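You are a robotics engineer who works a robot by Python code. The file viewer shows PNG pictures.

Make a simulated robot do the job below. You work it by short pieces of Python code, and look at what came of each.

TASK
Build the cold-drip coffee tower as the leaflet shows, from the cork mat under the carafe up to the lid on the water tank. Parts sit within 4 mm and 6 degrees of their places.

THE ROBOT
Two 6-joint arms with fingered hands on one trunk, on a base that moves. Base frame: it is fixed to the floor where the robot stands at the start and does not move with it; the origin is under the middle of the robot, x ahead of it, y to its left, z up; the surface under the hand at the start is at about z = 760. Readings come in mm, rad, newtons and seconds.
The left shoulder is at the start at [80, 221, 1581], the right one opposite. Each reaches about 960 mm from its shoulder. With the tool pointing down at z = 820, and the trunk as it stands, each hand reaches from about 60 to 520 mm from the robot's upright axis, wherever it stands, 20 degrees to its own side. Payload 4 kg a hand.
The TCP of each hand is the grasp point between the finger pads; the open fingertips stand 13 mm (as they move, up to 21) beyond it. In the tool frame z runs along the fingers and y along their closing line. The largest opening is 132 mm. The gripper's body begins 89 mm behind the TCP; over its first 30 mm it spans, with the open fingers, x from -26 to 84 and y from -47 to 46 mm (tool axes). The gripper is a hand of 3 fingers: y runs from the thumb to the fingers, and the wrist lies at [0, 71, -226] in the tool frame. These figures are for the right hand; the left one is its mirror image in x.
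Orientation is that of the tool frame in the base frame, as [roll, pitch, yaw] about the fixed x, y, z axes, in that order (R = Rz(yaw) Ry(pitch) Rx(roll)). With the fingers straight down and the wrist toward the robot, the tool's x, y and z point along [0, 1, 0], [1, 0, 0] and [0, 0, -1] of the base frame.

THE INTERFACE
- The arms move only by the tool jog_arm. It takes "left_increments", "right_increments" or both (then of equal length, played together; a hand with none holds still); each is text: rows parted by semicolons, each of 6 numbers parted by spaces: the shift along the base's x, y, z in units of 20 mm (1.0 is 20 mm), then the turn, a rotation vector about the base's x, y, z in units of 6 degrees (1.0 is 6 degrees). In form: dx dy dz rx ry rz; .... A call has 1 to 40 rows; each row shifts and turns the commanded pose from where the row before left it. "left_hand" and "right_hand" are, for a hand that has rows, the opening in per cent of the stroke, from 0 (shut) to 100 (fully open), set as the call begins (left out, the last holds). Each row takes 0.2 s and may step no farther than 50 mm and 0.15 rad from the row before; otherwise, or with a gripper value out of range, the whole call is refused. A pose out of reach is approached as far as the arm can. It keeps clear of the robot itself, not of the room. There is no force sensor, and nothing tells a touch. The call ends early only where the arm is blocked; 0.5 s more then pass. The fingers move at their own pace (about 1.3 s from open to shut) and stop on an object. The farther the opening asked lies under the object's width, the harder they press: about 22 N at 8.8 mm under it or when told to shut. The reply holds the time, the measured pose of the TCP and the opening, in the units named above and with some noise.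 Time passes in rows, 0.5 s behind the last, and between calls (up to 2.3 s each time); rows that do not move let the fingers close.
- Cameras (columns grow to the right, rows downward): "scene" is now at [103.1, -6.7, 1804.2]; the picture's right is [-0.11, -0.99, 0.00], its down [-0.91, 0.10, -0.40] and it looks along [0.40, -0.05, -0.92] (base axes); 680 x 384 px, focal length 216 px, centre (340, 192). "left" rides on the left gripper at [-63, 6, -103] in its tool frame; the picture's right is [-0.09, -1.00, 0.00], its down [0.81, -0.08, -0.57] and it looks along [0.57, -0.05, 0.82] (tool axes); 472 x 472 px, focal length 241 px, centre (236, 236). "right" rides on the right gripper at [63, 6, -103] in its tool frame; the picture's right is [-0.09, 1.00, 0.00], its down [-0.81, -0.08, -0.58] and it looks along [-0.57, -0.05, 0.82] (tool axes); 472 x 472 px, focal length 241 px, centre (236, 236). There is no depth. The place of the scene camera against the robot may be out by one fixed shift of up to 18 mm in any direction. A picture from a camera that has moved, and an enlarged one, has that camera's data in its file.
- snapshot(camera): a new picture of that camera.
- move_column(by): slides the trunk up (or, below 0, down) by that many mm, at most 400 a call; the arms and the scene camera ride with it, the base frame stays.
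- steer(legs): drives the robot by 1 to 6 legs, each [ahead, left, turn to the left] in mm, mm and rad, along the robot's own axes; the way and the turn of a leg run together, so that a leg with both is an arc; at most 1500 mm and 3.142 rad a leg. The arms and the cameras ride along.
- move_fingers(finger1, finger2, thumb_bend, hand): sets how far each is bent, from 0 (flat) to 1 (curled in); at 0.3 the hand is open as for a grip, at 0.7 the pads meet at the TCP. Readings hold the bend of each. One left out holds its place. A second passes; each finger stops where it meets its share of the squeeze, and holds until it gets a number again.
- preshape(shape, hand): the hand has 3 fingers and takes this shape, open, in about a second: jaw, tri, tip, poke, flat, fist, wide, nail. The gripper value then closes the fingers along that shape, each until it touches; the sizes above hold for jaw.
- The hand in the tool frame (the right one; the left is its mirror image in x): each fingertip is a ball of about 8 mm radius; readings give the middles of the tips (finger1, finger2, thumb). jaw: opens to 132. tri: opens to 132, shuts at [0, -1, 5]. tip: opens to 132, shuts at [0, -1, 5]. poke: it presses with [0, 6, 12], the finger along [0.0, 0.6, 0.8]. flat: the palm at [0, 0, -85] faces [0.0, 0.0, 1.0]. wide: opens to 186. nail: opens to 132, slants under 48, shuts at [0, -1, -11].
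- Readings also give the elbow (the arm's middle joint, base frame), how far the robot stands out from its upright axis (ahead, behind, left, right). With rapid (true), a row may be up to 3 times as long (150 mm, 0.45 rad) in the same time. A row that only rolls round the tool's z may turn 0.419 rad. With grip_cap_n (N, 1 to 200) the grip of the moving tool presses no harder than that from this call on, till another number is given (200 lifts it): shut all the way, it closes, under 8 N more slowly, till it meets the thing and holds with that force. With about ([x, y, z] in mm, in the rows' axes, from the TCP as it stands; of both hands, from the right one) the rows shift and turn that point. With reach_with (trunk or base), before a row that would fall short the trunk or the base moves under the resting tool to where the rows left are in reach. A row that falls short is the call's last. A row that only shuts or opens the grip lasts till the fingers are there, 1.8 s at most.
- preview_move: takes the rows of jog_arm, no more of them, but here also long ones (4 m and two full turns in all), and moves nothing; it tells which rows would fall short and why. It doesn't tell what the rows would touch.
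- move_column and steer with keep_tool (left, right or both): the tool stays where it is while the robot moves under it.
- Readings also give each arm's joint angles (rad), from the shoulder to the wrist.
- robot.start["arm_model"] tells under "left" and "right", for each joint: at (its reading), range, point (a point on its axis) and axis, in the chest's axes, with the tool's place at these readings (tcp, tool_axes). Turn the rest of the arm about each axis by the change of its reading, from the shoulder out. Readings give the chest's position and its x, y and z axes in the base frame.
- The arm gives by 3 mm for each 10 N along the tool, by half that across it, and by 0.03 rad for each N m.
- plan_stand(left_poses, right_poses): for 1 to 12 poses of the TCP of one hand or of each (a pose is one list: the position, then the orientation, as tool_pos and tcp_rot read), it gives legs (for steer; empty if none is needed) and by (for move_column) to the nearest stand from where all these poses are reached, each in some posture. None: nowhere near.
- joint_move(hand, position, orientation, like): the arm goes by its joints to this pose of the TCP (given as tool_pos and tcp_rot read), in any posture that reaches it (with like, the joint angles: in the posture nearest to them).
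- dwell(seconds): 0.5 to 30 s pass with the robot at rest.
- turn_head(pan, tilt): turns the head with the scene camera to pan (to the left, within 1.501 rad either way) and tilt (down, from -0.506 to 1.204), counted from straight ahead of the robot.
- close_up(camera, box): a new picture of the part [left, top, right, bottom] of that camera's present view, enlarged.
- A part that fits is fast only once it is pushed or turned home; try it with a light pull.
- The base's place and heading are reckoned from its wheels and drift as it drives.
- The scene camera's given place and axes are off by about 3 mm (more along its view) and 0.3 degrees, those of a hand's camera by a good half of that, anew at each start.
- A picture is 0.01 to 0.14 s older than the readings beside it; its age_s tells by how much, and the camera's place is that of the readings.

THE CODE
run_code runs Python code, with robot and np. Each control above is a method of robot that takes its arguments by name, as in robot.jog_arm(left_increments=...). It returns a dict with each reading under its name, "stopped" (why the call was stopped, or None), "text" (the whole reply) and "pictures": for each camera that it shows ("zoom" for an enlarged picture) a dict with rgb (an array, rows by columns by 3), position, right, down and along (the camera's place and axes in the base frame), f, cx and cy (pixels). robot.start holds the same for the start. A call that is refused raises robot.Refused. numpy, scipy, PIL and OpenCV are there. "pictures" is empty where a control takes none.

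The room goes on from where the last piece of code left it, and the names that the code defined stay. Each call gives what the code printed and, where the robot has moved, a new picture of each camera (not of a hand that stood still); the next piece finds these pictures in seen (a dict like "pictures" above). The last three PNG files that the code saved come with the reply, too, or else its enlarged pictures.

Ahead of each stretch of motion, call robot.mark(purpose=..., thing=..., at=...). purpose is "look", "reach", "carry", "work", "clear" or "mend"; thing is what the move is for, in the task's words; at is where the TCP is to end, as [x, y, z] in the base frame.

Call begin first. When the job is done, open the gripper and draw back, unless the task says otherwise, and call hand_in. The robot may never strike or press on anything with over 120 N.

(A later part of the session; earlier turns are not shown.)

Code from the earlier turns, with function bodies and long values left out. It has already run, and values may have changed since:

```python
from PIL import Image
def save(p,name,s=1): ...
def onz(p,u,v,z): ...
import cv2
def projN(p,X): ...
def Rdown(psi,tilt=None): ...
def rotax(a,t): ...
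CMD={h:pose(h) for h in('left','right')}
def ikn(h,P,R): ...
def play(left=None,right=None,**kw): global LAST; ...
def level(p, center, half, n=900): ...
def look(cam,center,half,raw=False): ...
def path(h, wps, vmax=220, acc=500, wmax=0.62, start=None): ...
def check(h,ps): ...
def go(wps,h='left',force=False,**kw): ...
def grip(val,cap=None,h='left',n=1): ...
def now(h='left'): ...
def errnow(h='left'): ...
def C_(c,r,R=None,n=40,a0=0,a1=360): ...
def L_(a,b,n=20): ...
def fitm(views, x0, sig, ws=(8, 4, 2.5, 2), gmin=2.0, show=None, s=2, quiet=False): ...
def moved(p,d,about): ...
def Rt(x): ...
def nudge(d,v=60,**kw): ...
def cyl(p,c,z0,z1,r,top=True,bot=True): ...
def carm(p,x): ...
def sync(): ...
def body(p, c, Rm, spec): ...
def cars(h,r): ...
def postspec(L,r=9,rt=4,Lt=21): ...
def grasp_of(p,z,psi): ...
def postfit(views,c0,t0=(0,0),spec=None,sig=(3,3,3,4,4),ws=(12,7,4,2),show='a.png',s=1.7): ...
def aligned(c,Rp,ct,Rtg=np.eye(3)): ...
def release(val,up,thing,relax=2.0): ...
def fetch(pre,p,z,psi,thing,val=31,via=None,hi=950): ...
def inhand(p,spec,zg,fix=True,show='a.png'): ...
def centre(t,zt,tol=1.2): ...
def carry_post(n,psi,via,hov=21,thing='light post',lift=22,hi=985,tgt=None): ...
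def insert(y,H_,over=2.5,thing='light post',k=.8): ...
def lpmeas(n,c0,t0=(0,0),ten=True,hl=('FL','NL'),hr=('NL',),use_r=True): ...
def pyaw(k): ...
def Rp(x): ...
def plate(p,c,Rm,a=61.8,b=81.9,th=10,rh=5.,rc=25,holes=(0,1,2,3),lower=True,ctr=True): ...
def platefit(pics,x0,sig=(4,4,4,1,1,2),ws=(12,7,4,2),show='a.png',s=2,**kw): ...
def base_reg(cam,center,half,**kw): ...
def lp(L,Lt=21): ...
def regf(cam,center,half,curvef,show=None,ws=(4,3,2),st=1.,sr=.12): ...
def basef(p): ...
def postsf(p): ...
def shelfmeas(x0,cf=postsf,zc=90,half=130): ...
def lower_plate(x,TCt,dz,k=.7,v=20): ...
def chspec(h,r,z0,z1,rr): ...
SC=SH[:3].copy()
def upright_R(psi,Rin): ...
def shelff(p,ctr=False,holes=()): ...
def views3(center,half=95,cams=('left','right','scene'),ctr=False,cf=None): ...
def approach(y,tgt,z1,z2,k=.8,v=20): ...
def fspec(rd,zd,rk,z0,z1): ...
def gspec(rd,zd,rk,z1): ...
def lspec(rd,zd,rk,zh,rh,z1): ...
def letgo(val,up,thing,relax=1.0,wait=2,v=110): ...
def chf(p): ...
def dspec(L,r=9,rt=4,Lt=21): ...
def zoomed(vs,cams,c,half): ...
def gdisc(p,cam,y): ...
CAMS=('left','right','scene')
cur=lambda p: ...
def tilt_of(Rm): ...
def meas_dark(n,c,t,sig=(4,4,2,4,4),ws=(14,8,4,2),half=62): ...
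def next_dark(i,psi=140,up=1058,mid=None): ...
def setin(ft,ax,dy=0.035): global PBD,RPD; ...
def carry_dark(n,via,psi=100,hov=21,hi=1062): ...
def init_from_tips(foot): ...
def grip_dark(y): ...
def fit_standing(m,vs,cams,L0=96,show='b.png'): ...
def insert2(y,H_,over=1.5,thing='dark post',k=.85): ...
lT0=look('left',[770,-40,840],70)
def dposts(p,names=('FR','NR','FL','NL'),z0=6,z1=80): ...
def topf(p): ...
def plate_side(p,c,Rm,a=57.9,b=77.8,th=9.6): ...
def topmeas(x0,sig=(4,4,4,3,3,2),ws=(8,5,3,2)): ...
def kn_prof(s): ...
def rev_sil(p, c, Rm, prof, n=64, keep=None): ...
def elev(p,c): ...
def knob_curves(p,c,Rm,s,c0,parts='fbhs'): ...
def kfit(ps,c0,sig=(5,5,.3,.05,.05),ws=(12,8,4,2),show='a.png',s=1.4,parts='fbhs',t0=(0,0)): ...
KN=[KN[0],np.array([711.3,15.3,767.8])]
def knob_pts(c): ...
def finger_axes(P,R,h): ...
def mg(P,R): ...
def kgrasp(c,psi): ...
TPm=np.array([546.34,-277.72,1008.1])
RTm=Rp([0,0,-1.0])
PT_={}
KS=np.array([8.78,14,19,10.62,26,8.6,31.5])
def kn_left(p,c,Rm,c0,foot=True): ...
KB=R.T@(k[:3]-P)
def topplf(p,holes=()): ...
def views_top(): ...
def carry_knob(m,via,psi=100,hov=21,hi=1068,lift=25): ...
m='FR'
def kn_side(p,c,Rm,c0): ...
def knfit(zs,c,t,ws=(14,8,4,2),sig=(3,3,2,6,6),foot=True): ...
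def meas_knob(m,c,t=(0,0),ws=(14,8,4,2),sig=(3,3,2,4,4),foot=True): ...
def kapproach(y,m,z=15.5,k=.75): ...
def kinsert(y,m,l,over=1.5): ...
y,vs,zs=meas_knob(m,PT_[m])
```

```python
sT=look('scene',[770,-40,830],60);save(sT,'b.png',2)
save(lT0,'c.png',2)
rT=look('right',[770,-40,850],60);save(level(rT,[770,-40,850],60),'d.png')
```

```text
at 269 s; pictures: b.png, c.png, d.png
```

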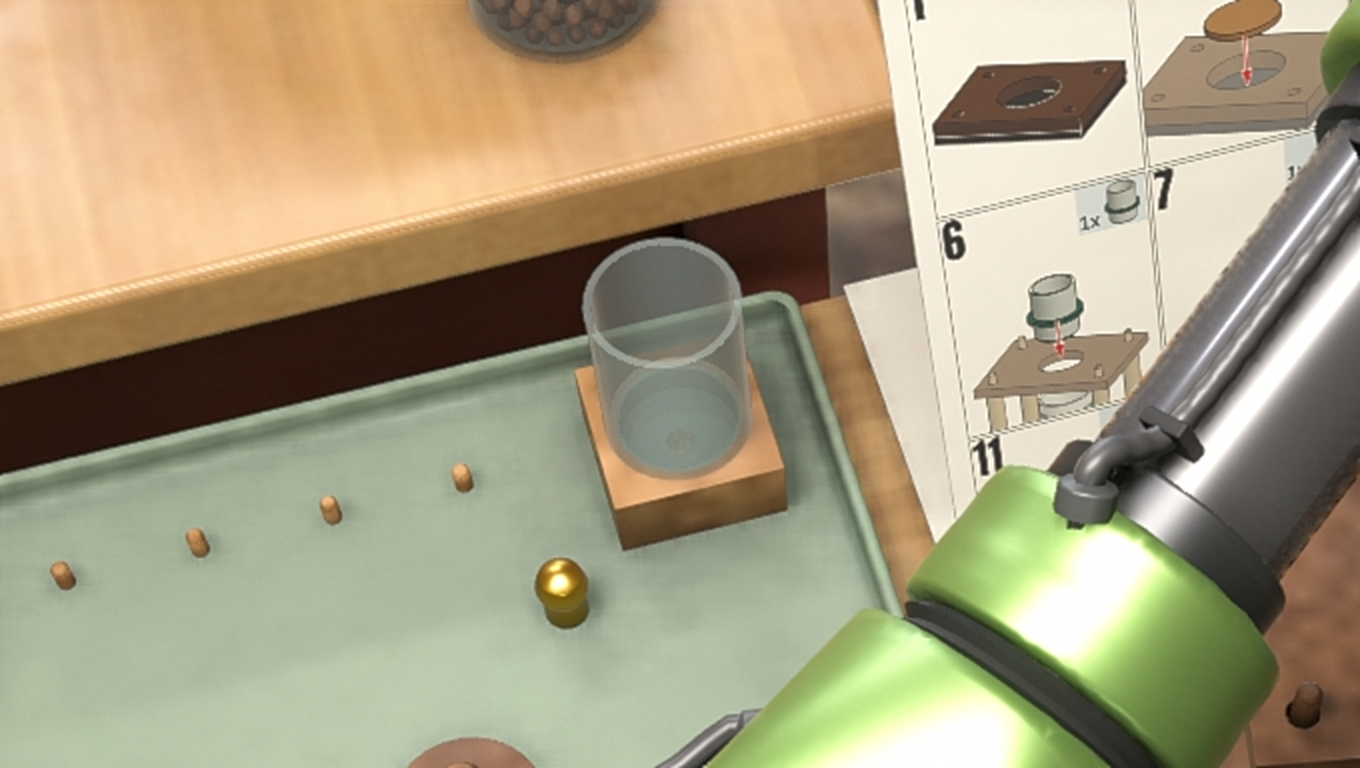

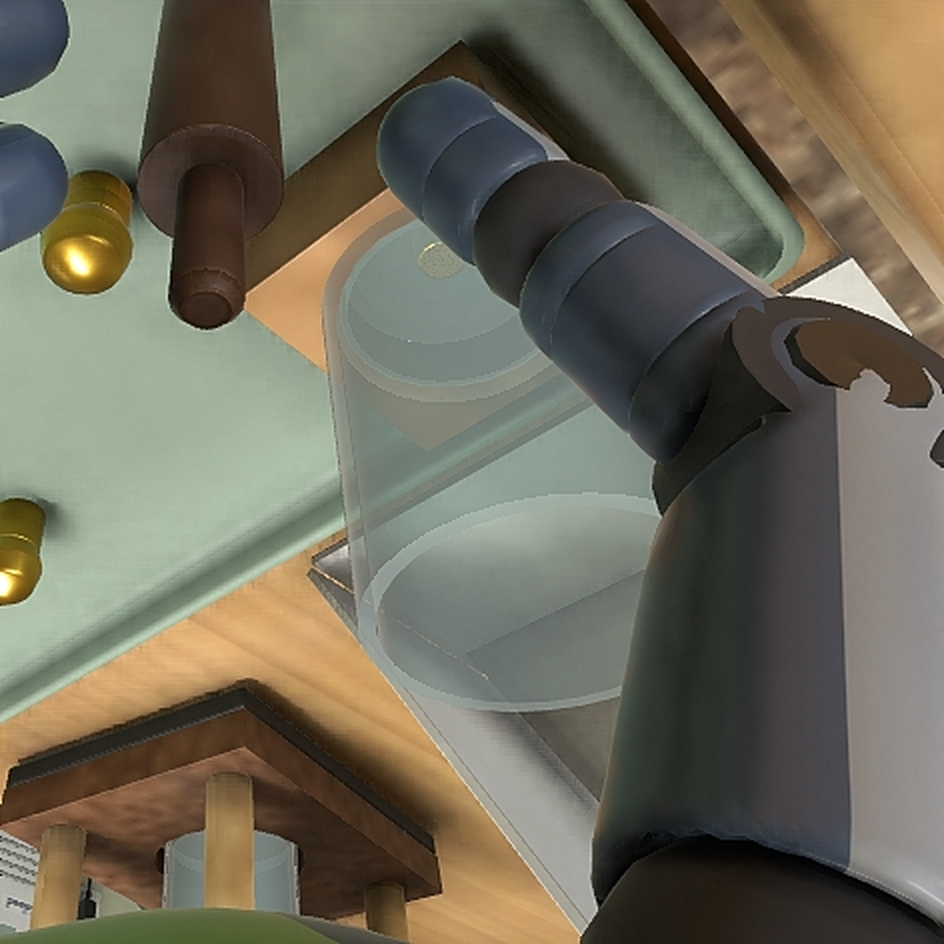

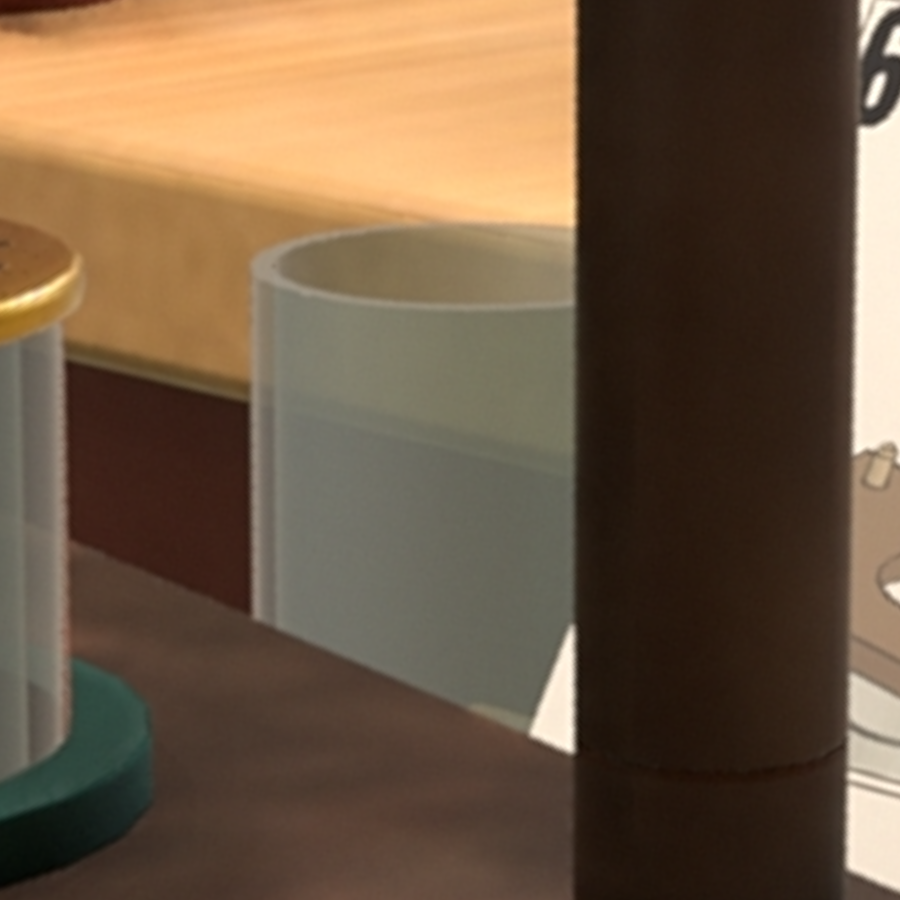

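```python
def tk(p,c,Ht,r,kind):
    sp=dict(s=[('c',Ht,r),('s',4,r,Ht-3),('n',0,r,80)],l=[('f',Ht,r,50),('n',0,r,40)],r=[('f',Ht,r,30)])[kind]
    return body(p,c,np.eye(3),sp)
print(onz(sT,663/2,301/2,875),onz(sT,679/2,416/2,797))
def mod(x):
    c=x[:3];Ht=x[3];r_=x[4]
    cl=body(lT0,c,np.eye(3),[('s',4,r_,Ht-3)]);cr=body(rT,c,np.eye(3),[('s',Ht-40,r_,Ht-3)])
    pick=lambda p,cs:min(cs,key=lambda k:projN(p,k[:,0])[:,0].mean())
    lsel=[k for k in cl];
    return [(sT,tk(sT,c,Ht,r_,'s')),(lT0,[cl[IL],C_(c+[0,0,Ht],r_,np.eye(3))]),(rT,[cr[IR]]+body(rT,c,np.eye(3),[('f',Ht,r_,60)]))]
c0=np.array([773,-41,797.])
cl=body(lT0,c0,np.eye(3),[('s',4,30,70)]);IL=int(np.argmin([projN(lT0,k[:,0])[:,0].mean() for k in cl]))
cr=body(rT,c0,np.eye(3),[('s',40,30,70)]);IR=int(np.argmin([k[:,0,0].mean() for k in cr]))
x=fitm(mod,np.r_[c0,78,30],(5,5,5,5,2),ws=(14,8,4,2),show='a.png',s=1.2)
```

```text
[775.77 -37.78 875.  ] [778.19 -37.74 797.  ]
  fit [776.66 -37.3  789.42  83.93  30.01] sd [0.08 0.08 0.56 0.57 0.06] inl ['80/104', '40/60', '9/44']
at 269 s; pictures: a.png
```

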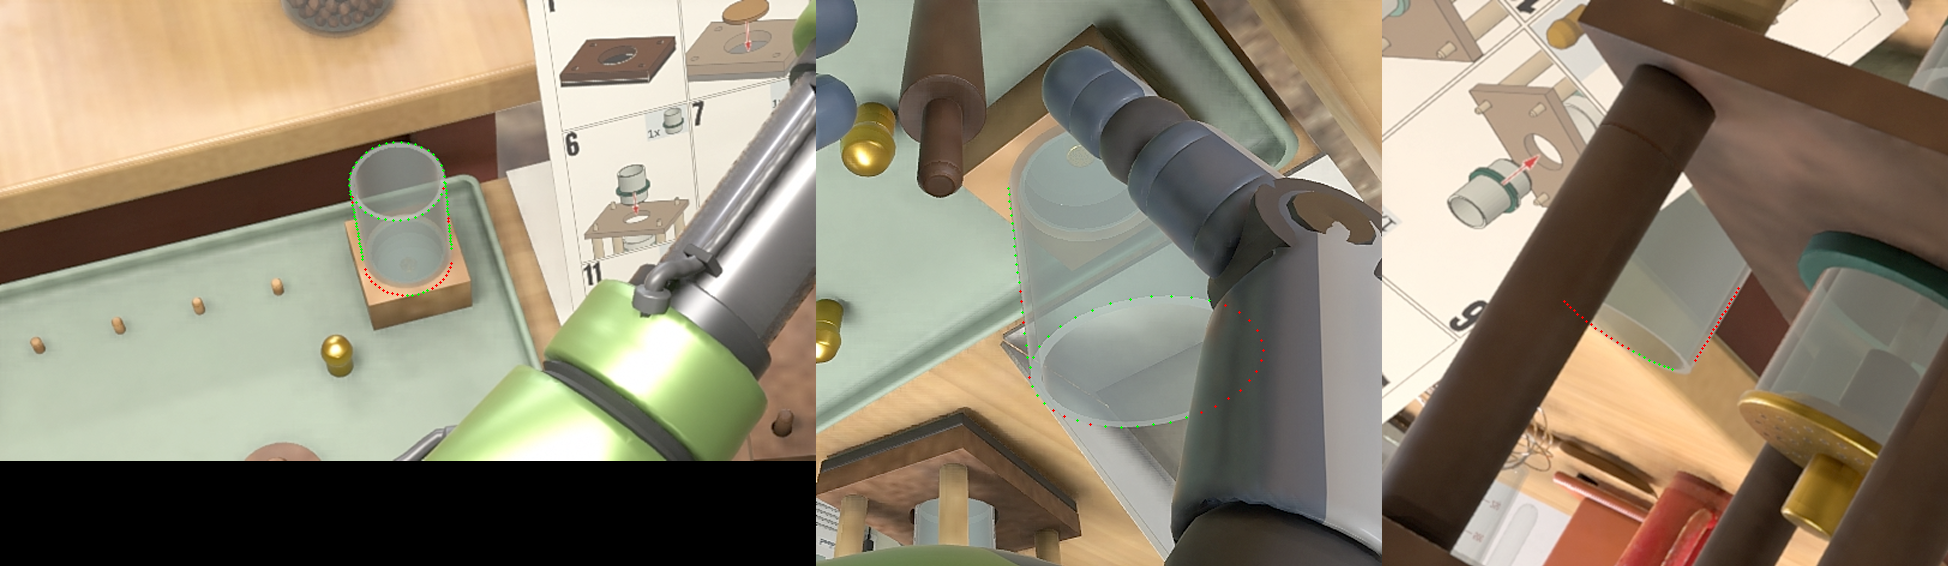

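```python
TK=np.array([776.7,-37.4,794.])
def next_knob(c,psi,val=27,mid=None,hov=36,up=1068,via=None):
    P0,R0_=CMD['left'];robot.mark(purpose='clear',thing='brass knob',at=[P0[0],P0[1],up])
    play(left=[(P0+[0,0,1.0],R0_)]*2,left_hand=val)
    G=kgrasp(c,psi)
    wp=[(P0+[0,0,10],None,60),([P0[0],P0[1],up],None,140,10)]+(mid or [])+(via or [])+[([G[0]-4,G[1],890],Rdown(psi),None,40),(G+[0,0,hov],None,110)]
    ps=path('left',wp);assert check('left',ps)
    robot.mark(purpose='reach',thing='brass knob',at=G.tolist())
    r=play(left=ps);assert not r['stopped']
    P,R=errnow();pic=look('left',np.array(c)+[0,0,16],30)
    k=kfit([pic],c,sig=(4,4,.25,.05,.05),ws=(25,14,8,4,2),s=1.6);t=R.T@(k[:3]-P);print('in tool',t);return k,t
k,t=next_knob(KN[1],100,mid=[([600,-170,1072],None,None,50)],via=[([670,-10,980],Rdown(100),None,60)])
q=regf('right',SC+[0,0,75],110,lambda p:plate_side(p,TPm,RTm)+dposts(p)+shelff(p),sr=.15);z_,=zoomed([q],['right'],TPm+[0,0,10],85);save(level(z_,TPm+[0,0,10],85),'b.png')
```

```text
left t 270.0 pos [ 587.3 -343.1 1026.3] err [-2.64  1.57  0.71] rot err deg [ 0.07  0.13 -0.23] w 35.5 chest z 1450.6 stopped None
rows 17 margin 0.36 at 6 reach 694 step [43.9  0. ]
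left t 274.1 pos [710.1  14.3 820.7] err [-2.1   2.39 -1.3 ] rot err deg [ 0.07  0.13 -0.23] w 36.3 chest z 1452.6 stopped None
now [709.67  13.86 821.1 ] err [-2.54  1.96 -0.9 ] rot [ 0.22  0.15 -0.2 ]
  fit [711.05  16.01 768.    -0.01   0.  ] sd [0.07 0.03 0.15 0.05 0.05] inl ['79/102']
in tool [-1.83  1.66 53.11]
  fit [-1.73  0.48  0.62  0.04  0.05 -0.04] sd [0.17 0.14 0.19 0.03 0.03 0.03] inl ['328/454']
   right shift at target [-1.55  0.41  0.73]
at 274 s; pictures: scene, left, a.png, b.png
```

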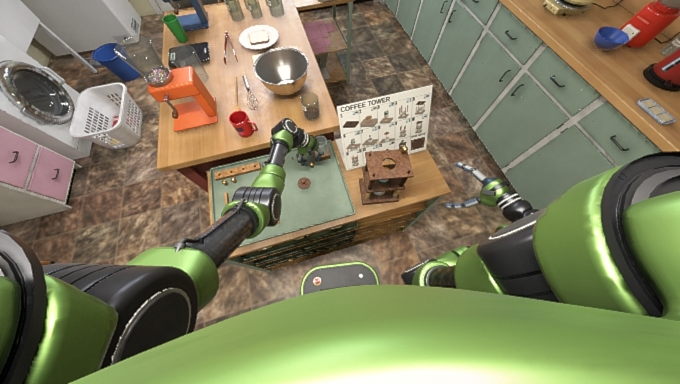

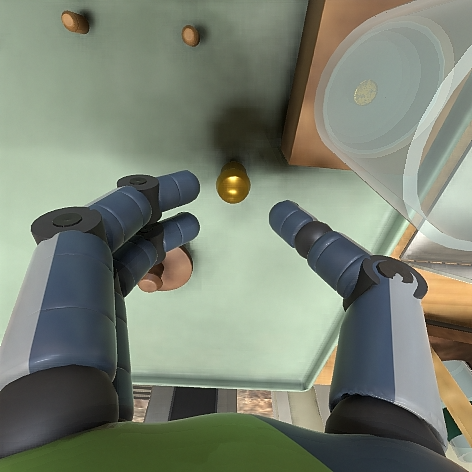

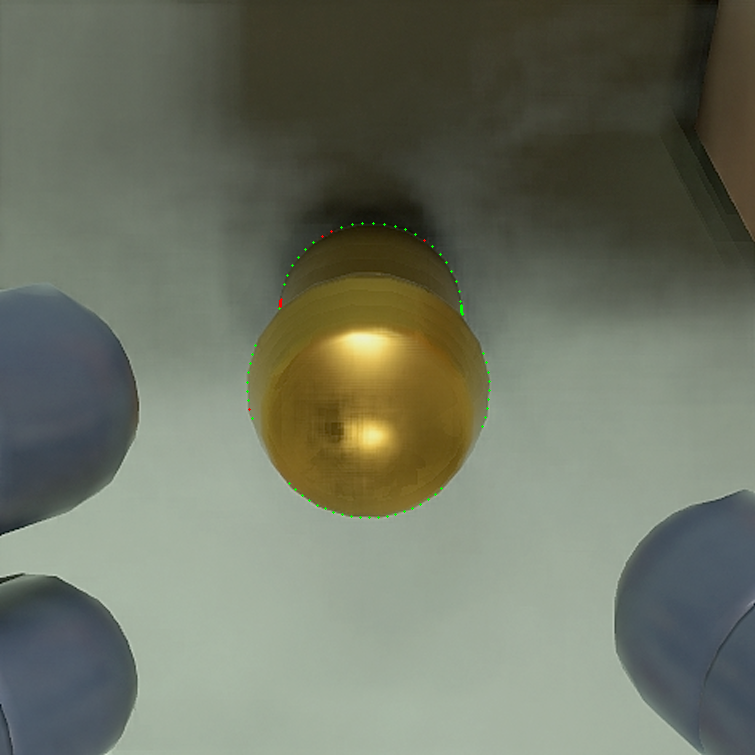

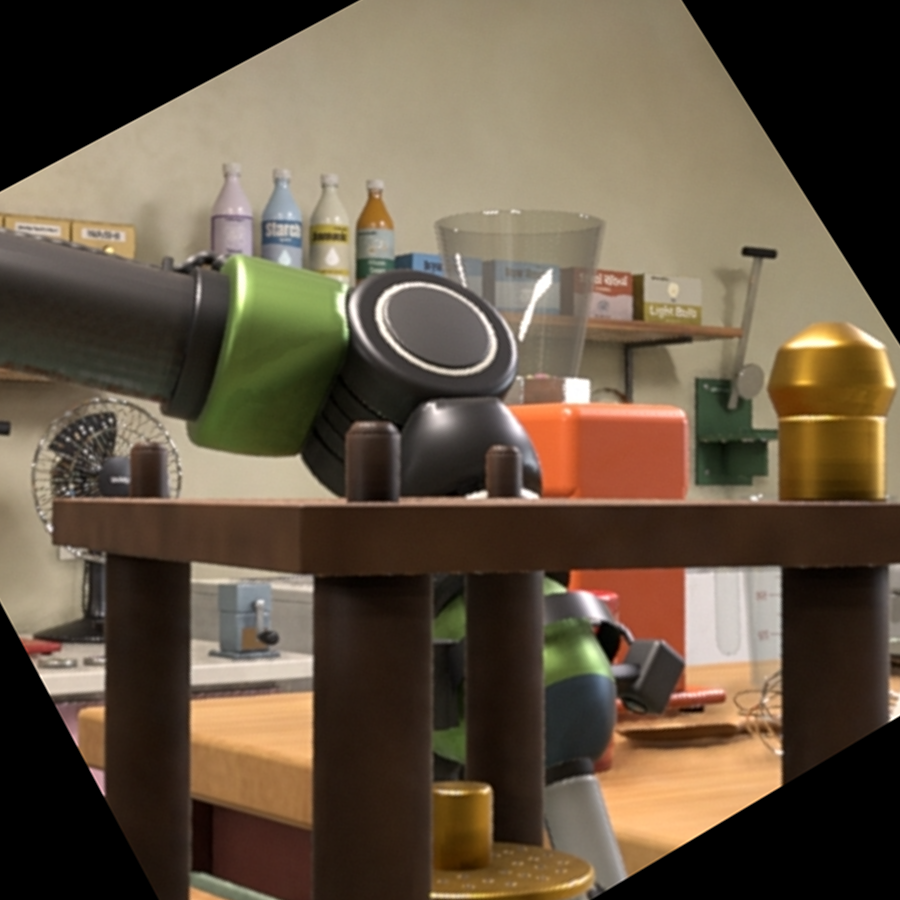

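```python
def kdown(k,t,gain=.65,tz=19.0):
    P,R=now();d=R@(t-np.array([0.3,2.6,tz]));P0=CMD['left'][0];l=np.r_[d[:2]*gain,0]
    e=P[2]-P0[2]
    go([(P0+l+[0,0,-8],None,55),(P0+l+[0,0,d[2]+(e-1.2)*.6],None,55)]);P,R=errnow()
    pic=look('left',k[:3]+[0,0,16],30);k=kfit([pic],np.r_[k[:2],767.8],sig=(4,4,.25,.05,.05),ws=(25,14,8,4,2),s=1.6);t=R.T@(k[:3]-P);print('in tool',t);return k,t
lT1=look('left',TK+[0,0,30],70)
k,t=kdown(k,t)
```

```text
rows 4 margin 0.41 at 3 reach 716 step [10.39  0.  ]
Traceback (most recent call last):
  File "code140", line 7, in <module>
    k,t=kdown(k,t)
        ~~~~~^^^^^
  File "code140", line 4, in kdown
    go([(P0+l+[0,0,-8],None,55),(P0+l+[0,0,d[2]+(e-1.2)*.6],None,55)]);P,R=errnow()
    ~~^^^^^^^^^^^^^^^^^^^^^^^^^^^^^^^^^^^^^^^^^^^^^^^^^^^^^^^^^^^^^^^^
  File "code19", line 33, in go
    if not check(h,ps) and not force: raise RuntimeError('path not ok')
                                      ^^^^^^^^^^^^^^^^^^^^^^^^^^^^^^^^^
RuntimeError: path not ok
at 274 s; pictures: 1155_zoom.png
```

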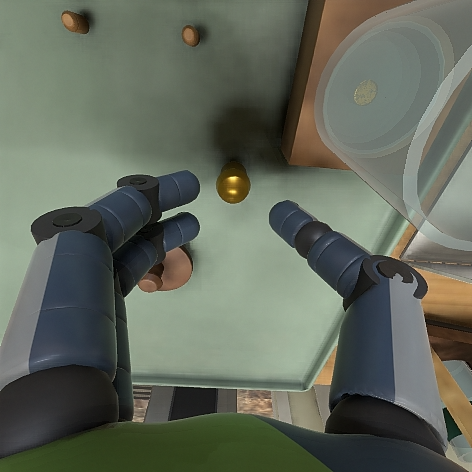

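```python
def kdown(k,t,gain=.65,tz=19.0,dpsi=0):
    P,R=now();Rz=rotax([0,0,1],np.radians(dpsi));d=R@t-Rz@R@np.array([0.3,2.6,tz]);P0,R0_=CMD['left'];l=np.r_[d[:2]*gain,0]
    e=P[2]-P0[2]
    go([(P0+l+[0,0,-12],Rz@R0_,40),(P0+l+[0,0,d[2]+(e-1.2)*.6],None,55)]);P,R=errnow()
    pic=look('left',k[:3]+[0,0,16],30);k=kfit([pic],np.r_[k[:2],767.8],sig=(4,4,.25,.05,.05),ws=(25,14,8,4,2),s=1.6);t=R.T@(k[:3]-P);print('in tool',t);return k,t
k,t=kdown(k,t,dpsi=5)
```

```text
rows 7 margin 0.5 at 6 reach 712 step [10.2   0.02]
left t 276.0 pos [714.1  13.4 787.1] err [0.34 1.73 0.48] rot err deg [ 0.4   0.4  -0.24] w 36.3 chest z 1452.6 stopped None
now [715.02  13.13 786.88] err [1.27 1.46 0.25] rot [ 0.38  0.4  -0.15]
  fit [712.69  16.   767.05  -0.03   0.02] sd [0.07 0.03 0.13 0.05 0.05] inl ['84/102']
in tool [ 1.42  3.21 19.86]
at 276 s; pictures: scene, left, a.png
```

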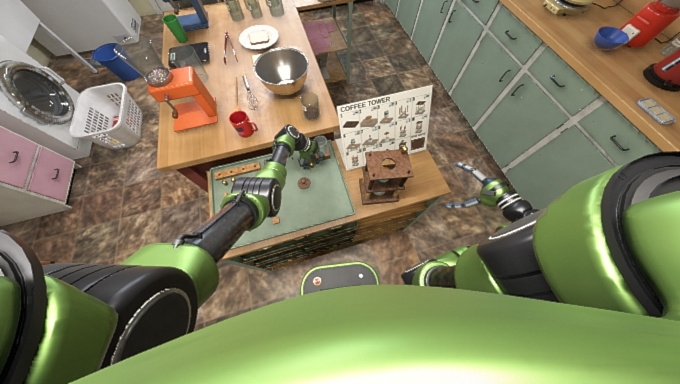

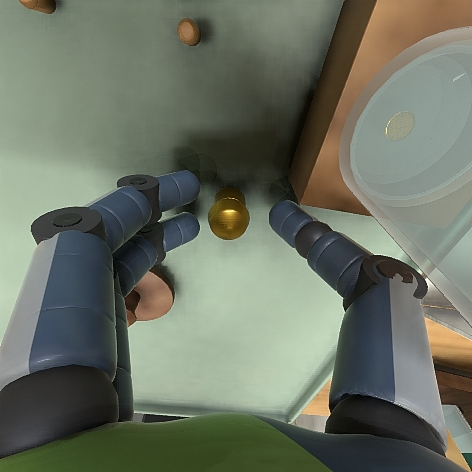

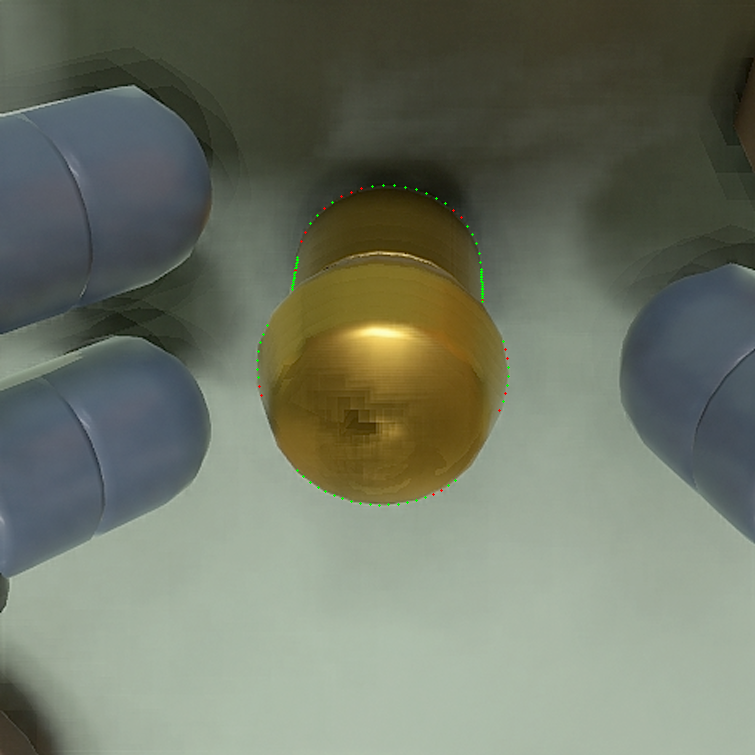

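```python
def kgrip(k,cap=13):
    global KB
    r=grip(0,cap=cap);P,R=errnow();ct=init_from_tips(None);c0=P+R@np.r_[ct[:2],(R.T@(k[:3]-P))[2]]
    pic=look('left',c0+[0,0,16],30)
    k=fitm(lambda y:[(pic,kn_left(pic,y[:3],Rt(y[3:]),c0))],np.r_[c0,0,0],(3,3,.5,3,3),ws=(16,8,4,2),show='c.png',s=1.4);KB=R.T@(k[:3]-P);print('tips c',ct,'in tool',KB,R.T@Rt(k[3:])@[0,0,1])
    KB[2]-=.8;return k
k=kgrip(k)
m='NR';c=carry_knob(m,[([690,10,890],None,None,40),([550,-110,1066],Rdown(101),None,60)],hov=20)
y,vs,zs=meas_knob(m,c)
```

```text
left t 278.3 pos [714.2  13.  786.7] err [0.44 1.33 0.08] rot err deg [ 0.4   0.4  -0.24] w 11.9 chest z 1452.6 stopped None
tips [[-11.9, 11.1, 4.4], [11.5, 14.6, 5.5], [0.1, -15.4, 2.9]] [0.69, 0.66, 0.66]
now [715.2   12.76 786.38] err [ 1.44  1.09 -0.24] rot [ 0.38  0.41 -0.17]
  fit [714.1   14.57 767.45  -1.19  -3.31] sd [0.1  0.09 0.27 0.28 0.38] inl ['53/68']
tips c [0.99 2.24 4.  ] in tool [ 0.5   1.87 18.96] [ 0.06  0.04 -1.  ]
rows 18 margin 0.3 at 9 reach 707 step [43.    0.01]
left t 283.0 pos [ 504.3 -341.7 1046.4] err [-0.53 -0.11  0.04] rot err deg [-0.12  0.5  -0.05] w 10.2 chest z 1451.9 stopped None
now [ 504.32 -341.93 1045.12] err [-0.51 -0.34 -1.23] rot [-0.01  0.3  -0.13]
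  fit [-1.46  0.04  1.12  0.03  0.18  0.11] sd [0.35 0.35 0.2  0.13 0.13 0.1 ] inl ['78/160']
   left shift at target [-1.99  0.07  1.2 ]
  fit [-1.97  0.53  0.42  0.06  0.05 -0.08] sd [0.18 0.14 0.19 0.03 0.04 0.03] inl ['323/454']
   right shift at target [-1.53  0.35  0.64]
  fit [-0.43 -0.08  0.83 -0.04  0.03 -0.12] sd [0.78 0.88 0.68 0.07 0.05 0.07] inl ['92/190']
   scene shift at target [-1.18 -1.29  0.8 ]
  fit [ 502.11 -339.34 1027.72    2.07   -3.95] sd [0.04 0.06 0.02 0.16 0.14] inl ['40/68', '68/128']
foot - pin [-1.91  0.48 19.52] tilt [ 2.07 -3.95]
at 283 s; pictures: scene, left, c.png, a.png
```

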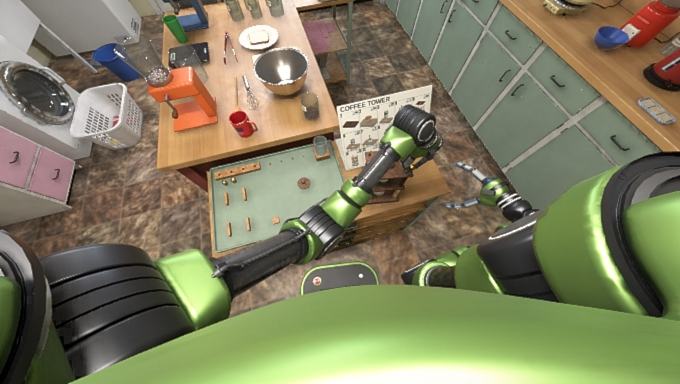

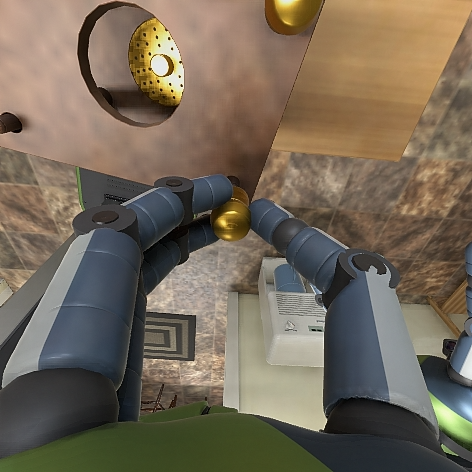

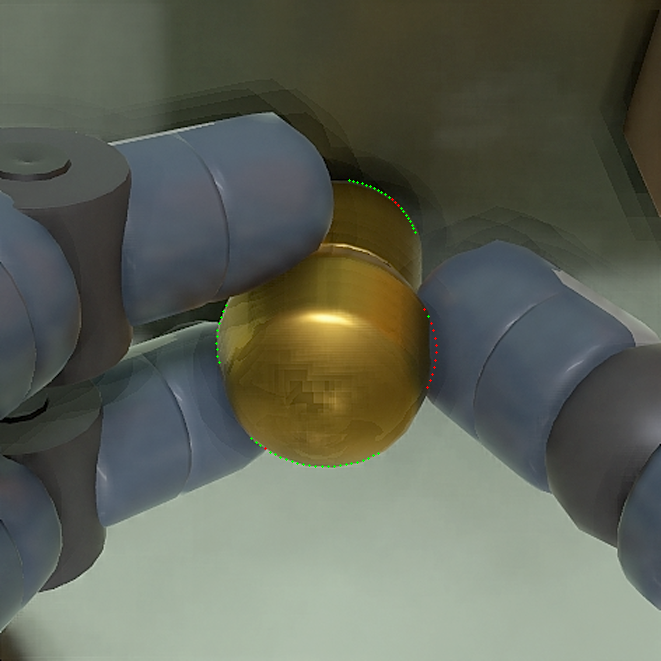

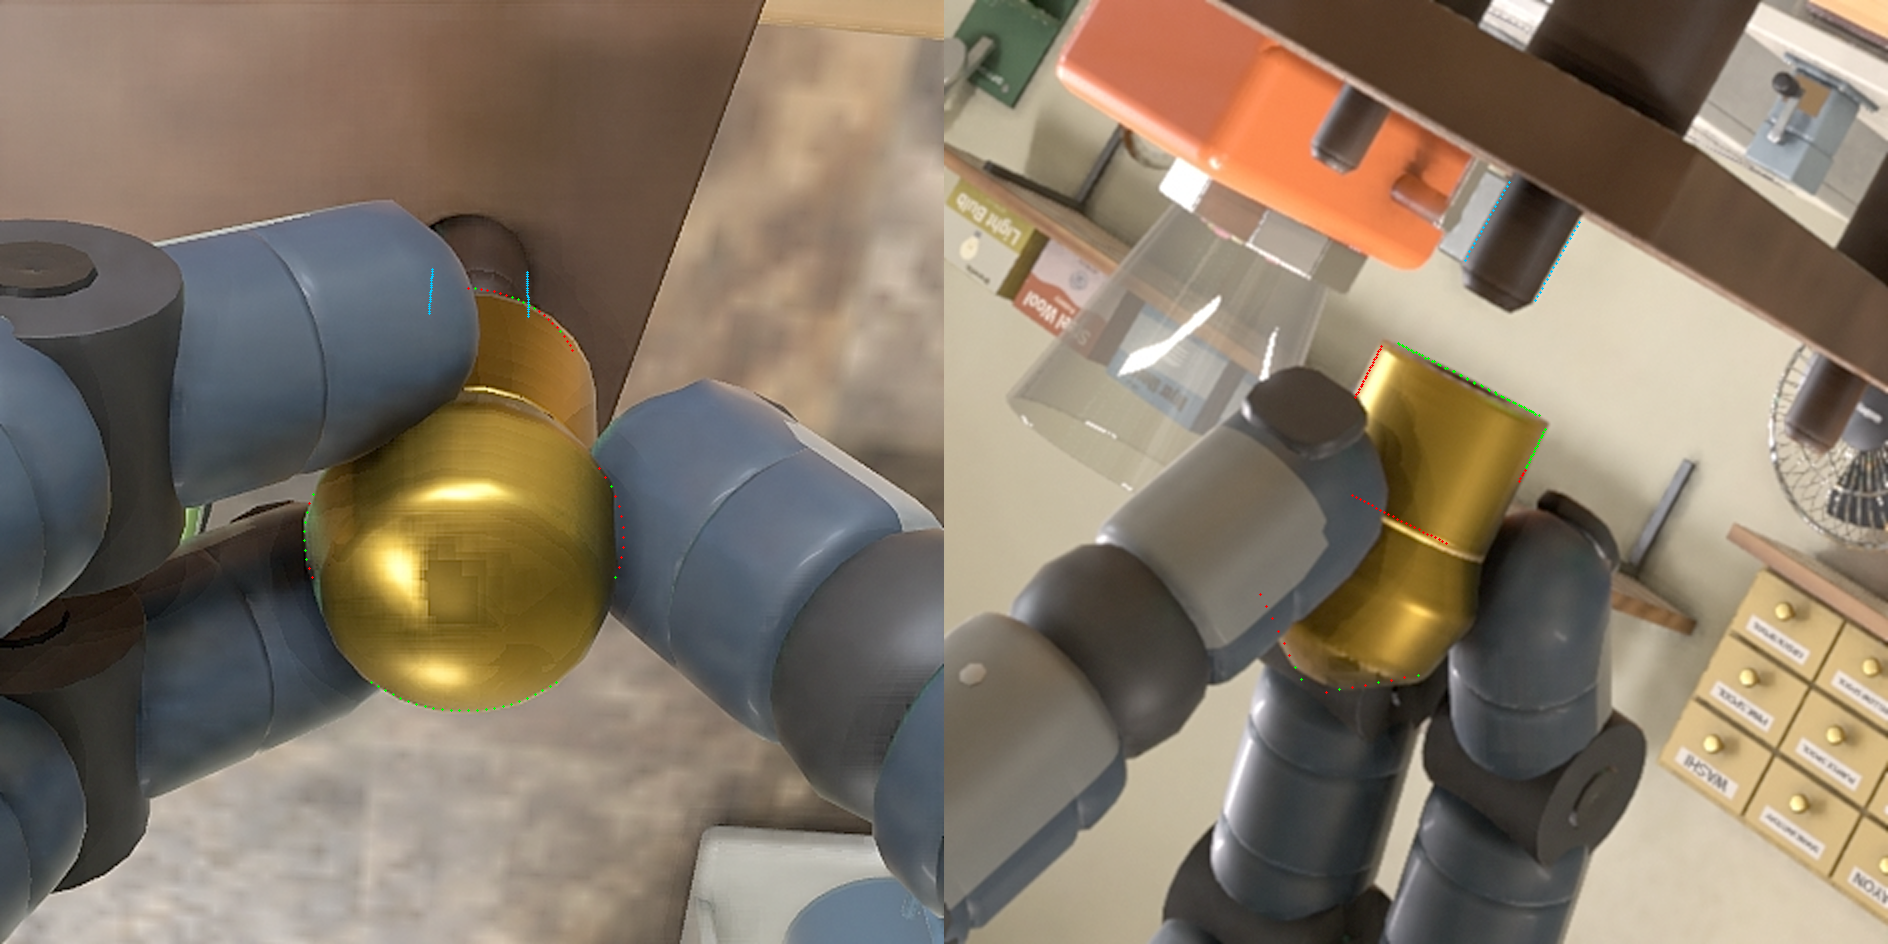

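```python
y[1]=PT_[m][1]+.2
kapproach(y,m,z=15.5,k=.8)
y,vs,zs=meas_knob(m,PT_[m]+[0,0,15.5],t=(0,-2))
```

```text
rows 2 margin 0.32 at 0 reach 586 step [2.23 0.  ]
left t 283.8 pos [ 505.3 -340.9 1041.5] err [-1.06  0.85 -0.83] rot err deg [-0.12  0.5  -0.05] w 10.9 chest z 1451.9 stopped None
now [ 506.24 -340.49 1042.46] err [-0.12  1.26  0.13] rot [-0.12  0.4  -0.16]
  fit [-1.37 -0.74 -0.08  0.01  0.15  0.14] sd [0.33 0.34 0.19 0.13 0.13 0.1 ] inl ['86/160']
   left shift at target [-1.84 -0.77 -0.02]
  fit [-2.    0.57  0.45  0.07  0.04 -0.08] sd [0.17 0.14 0.19 0.03 0.04 0.03] inl ['319/454']
   right shift at target [-1.57  0.39  0.73]
  fit [-0.68  0.19  1.31 -0.07  0.03 -0.08] sd [0.76 0.87 0.65 0.07 0.05 0.07] inl ['97/190']
   scene shift at target [-1.4  -1.2   1.34]
  fit [ 503.97 -338.95 1023.93    1.24   -3.7 ] sd [0.03 0.06 0.02 0.16 0.13] inl ['47/68', '75/128']
foot - pin [-0.05  0.88 15.73] tilt [ 1.24 -3.7 ]
at 284 s; pictures: scene, left, a.png
```

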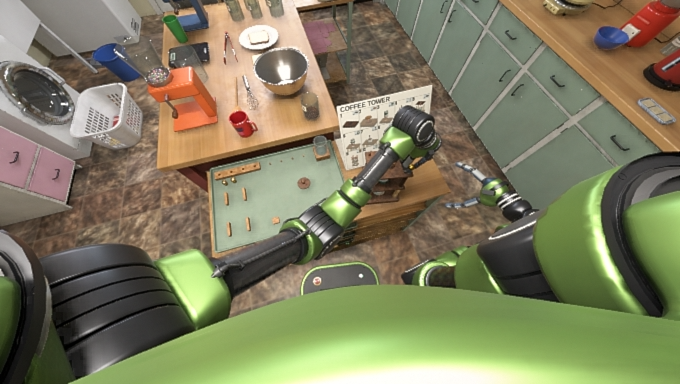

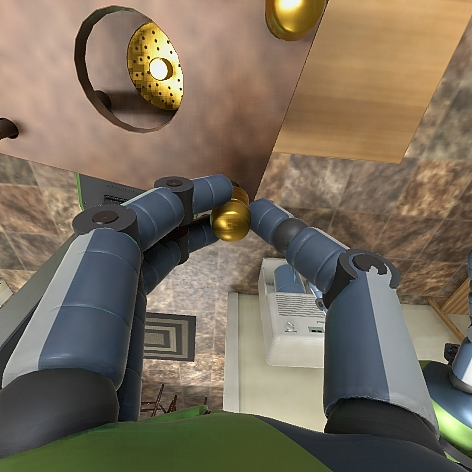

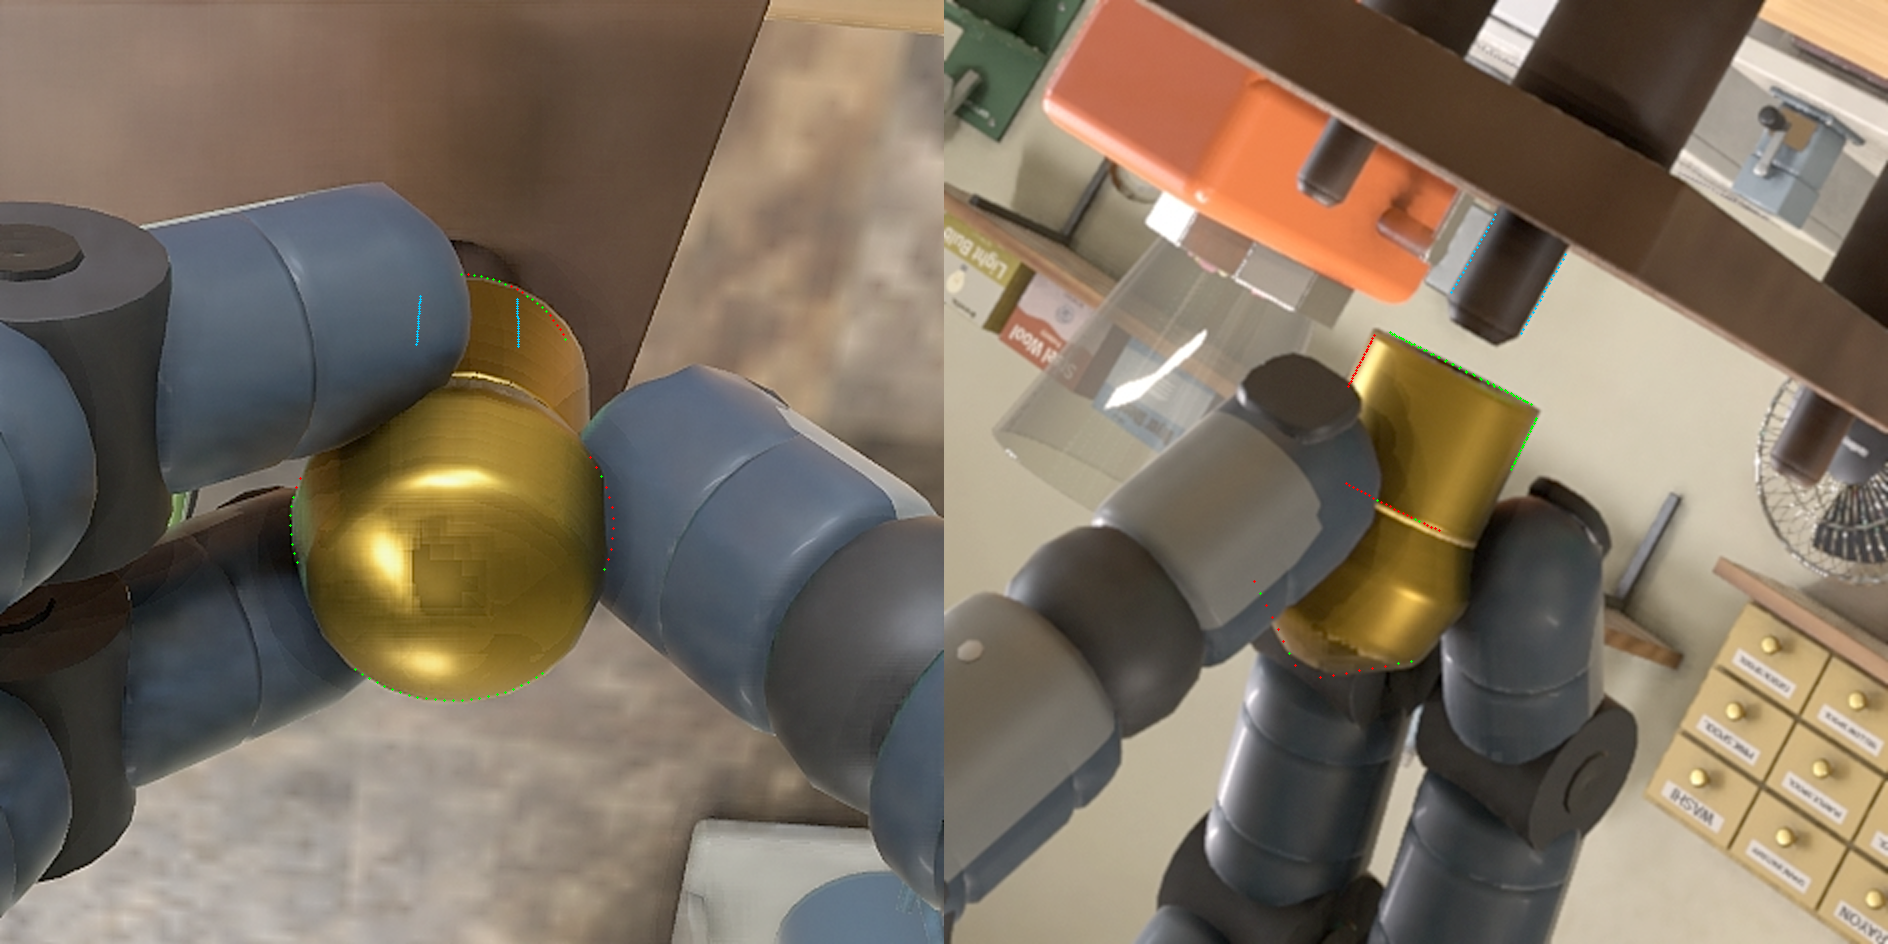

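```python
kinsert(y,m,[0.3,-0.3],over=1.0)
y,vs,zs=meas_knob(m,PT_[m],t=(0,-1))
```

```text
rows 5 margin 0.33 at 0 reach 592 step [4.36 0.  ]
left t 285.3 pos [ 507.7 -338.9 1026.4] err [1.04 3.15 0.8 ] rot err deg [-0.12  0.5  -0.05] w 11.0 chest z 1451.9 stopped None
now [ 508.17 -340.87 1027.23] err [1.51 1.18 1.63] rot [ 0.08  0.33 -0.12]
  fit [-2.11 -0.05 -0.47  0.    0.14  0.13] sd [0.31 0.31 0.17 0.13 0.13 0.1 ] inl ['71/160']
   left shift at target [-2.51 -0.09 -0.42]
  fit [-2.04  0.57  0.35  0.07  0.04 -0.09] sd [0.18 0.14 0.19 0.03 0.04 0.03] inl ['326/454']
   right shift at target [-1.55  0.37  0.62]
  fit [-0.73  0.23  0.97  0.02  0.01 -0.12] sd [0.77 0.88 0.65 0.07 0.05 0.07] inl ['93/190']
   scene shift at target [-1.25 -0.32  0.85]
  fit [ 504.52 -339.76 1008.24   -1.95   -2.11] sd [0.05 0.08 0.04 0.24 0.13] inl ['52/68', '59/104']
foot - pin [0.5  0.07 0.04] tilt [-1.95 -2.11]
at 285 s; pictures: scene, left, a.png
```

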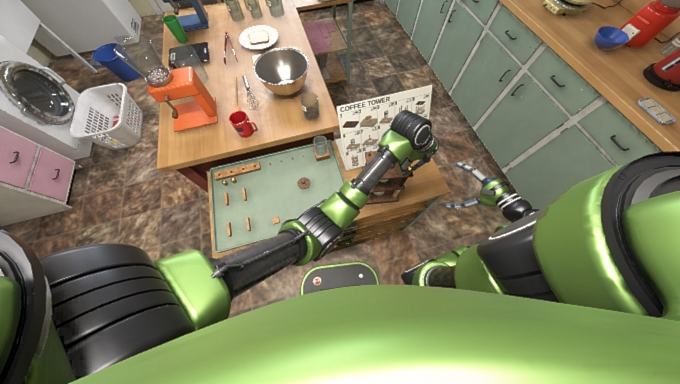

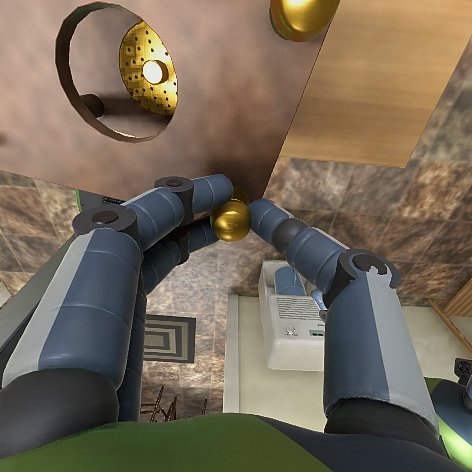

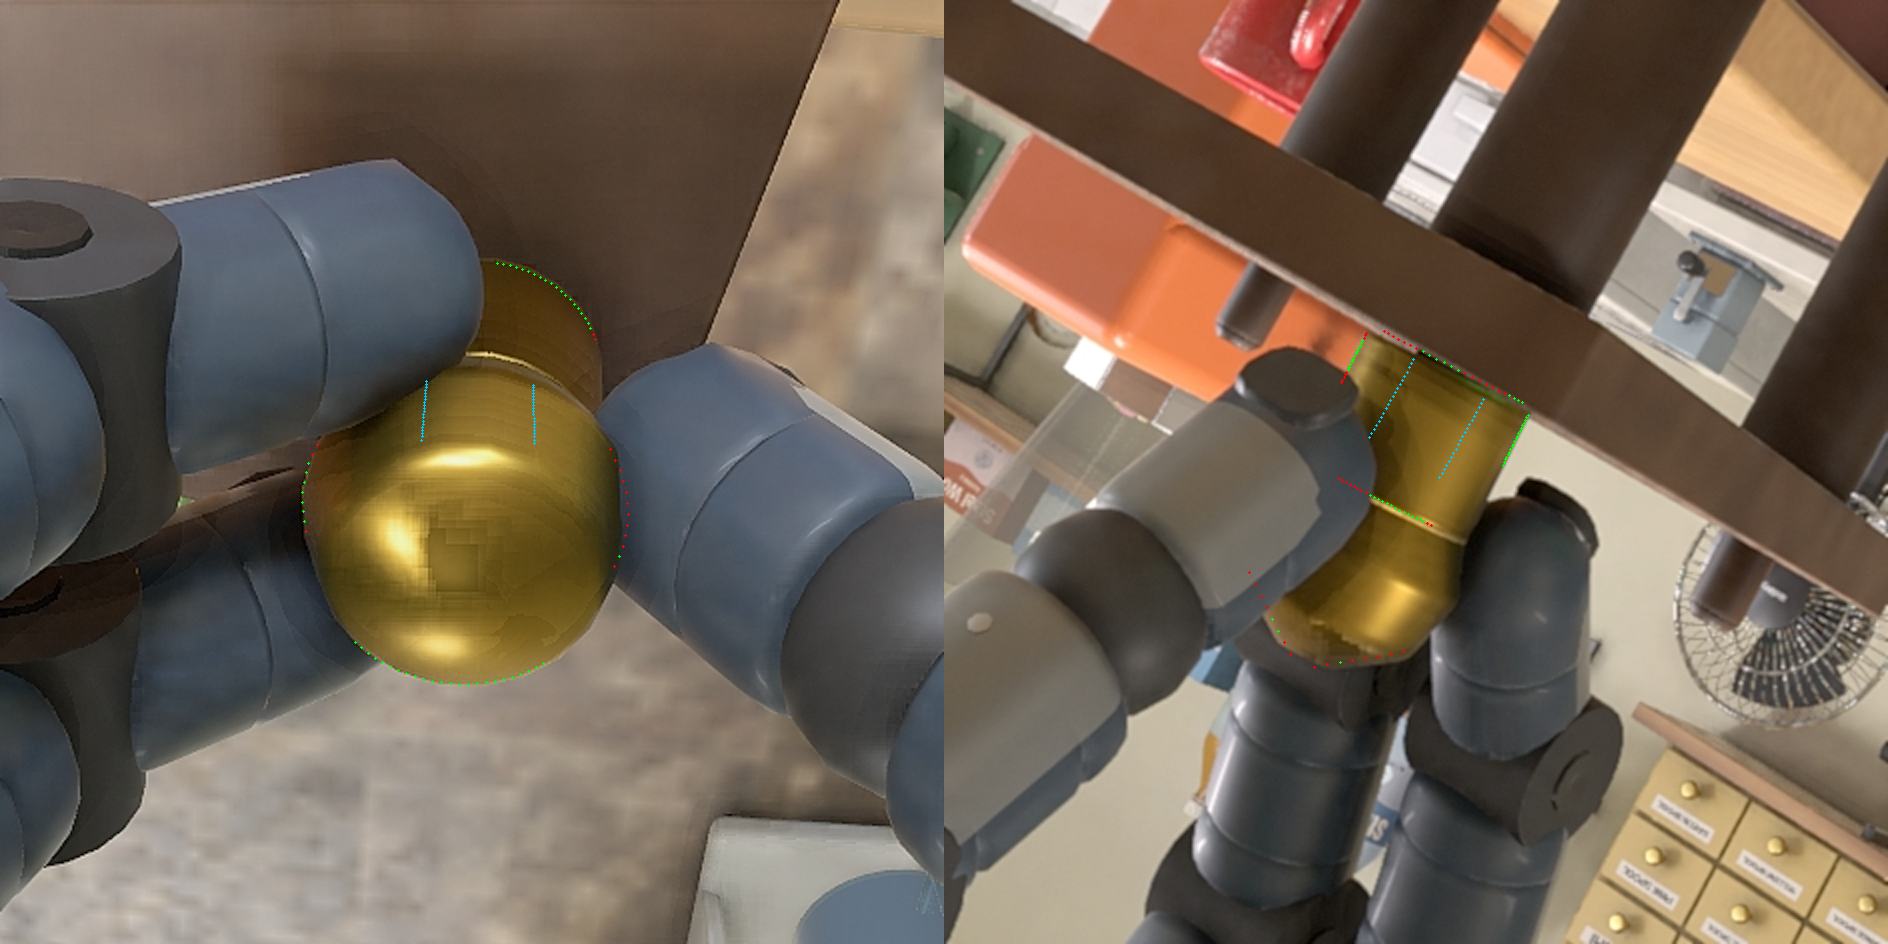

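```python
OFF=np.array([0.3,2.2,0])
print([round(ikn('left',kgrasp(KN[3],p_),Rdown(p_))[2]) for p_ in(138,140,142)],[(p_,round(ikn('left',kgrasp(KN[2],p_),Rdown(p_))[2])) for p_ in(125,130,135)])
k,t=next_knob(KN[3],140,val=23,mid=[([530,-160,1070],None,None,50)],via=[([620,200,925],Rdown(125),None,90)])
q=regf('right',SC+[0,0,75],110,lambda p:plate_side(p,TPm,RTm)+dposts(p)+shelff(p),sr=.15);z_,=zoomed([q],['right'],TPm+[0,0,10],85);save(level(z_,TPm+[0,0,10],95),'b.png')
```

```text
[714, 713, 711] [(125, 716), (130, 712), (135, 707)]
left t 286.6 pos [ 506.5 -341.6 1028.2] err [-0.16  0.45  1.6 ] rot err deg [-0.12  0.5  -0.05] w 30.3 chest z 1451.9 stopped None
rows 25 margin 0.31 at 6 reach 691 step [42.66  0.06]
left t 292.8 pos [664.3 417.7 822.5] err [0.6  0.4  0.57] rot err deg [-0.46  0.34 -0.29] w 30.4 chest z 1452.6 stopped None
now [664.63 417.23 821.38] err [ 0.94 -0.07 -0.54] rot [-0.21  0.31 -0.34]
  fit [662.83 420.48 767.53  -0.03  -0.02] sd [0.04 0.05 0.13 0.05 0.05] inl ['88/102']
in tool [-1.65  3.38 53.85]
  fit [-1.62 -1.35  0.29 -0.02  0.1  -0.  ] sd [0.18 0.14 0.19 0.03 0.04 0.03] inl ['326/454']
   right shift at target [-1.66 -1.37 -0.13]
at 293 s; pictures: scene, left, a.png, b.png
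```

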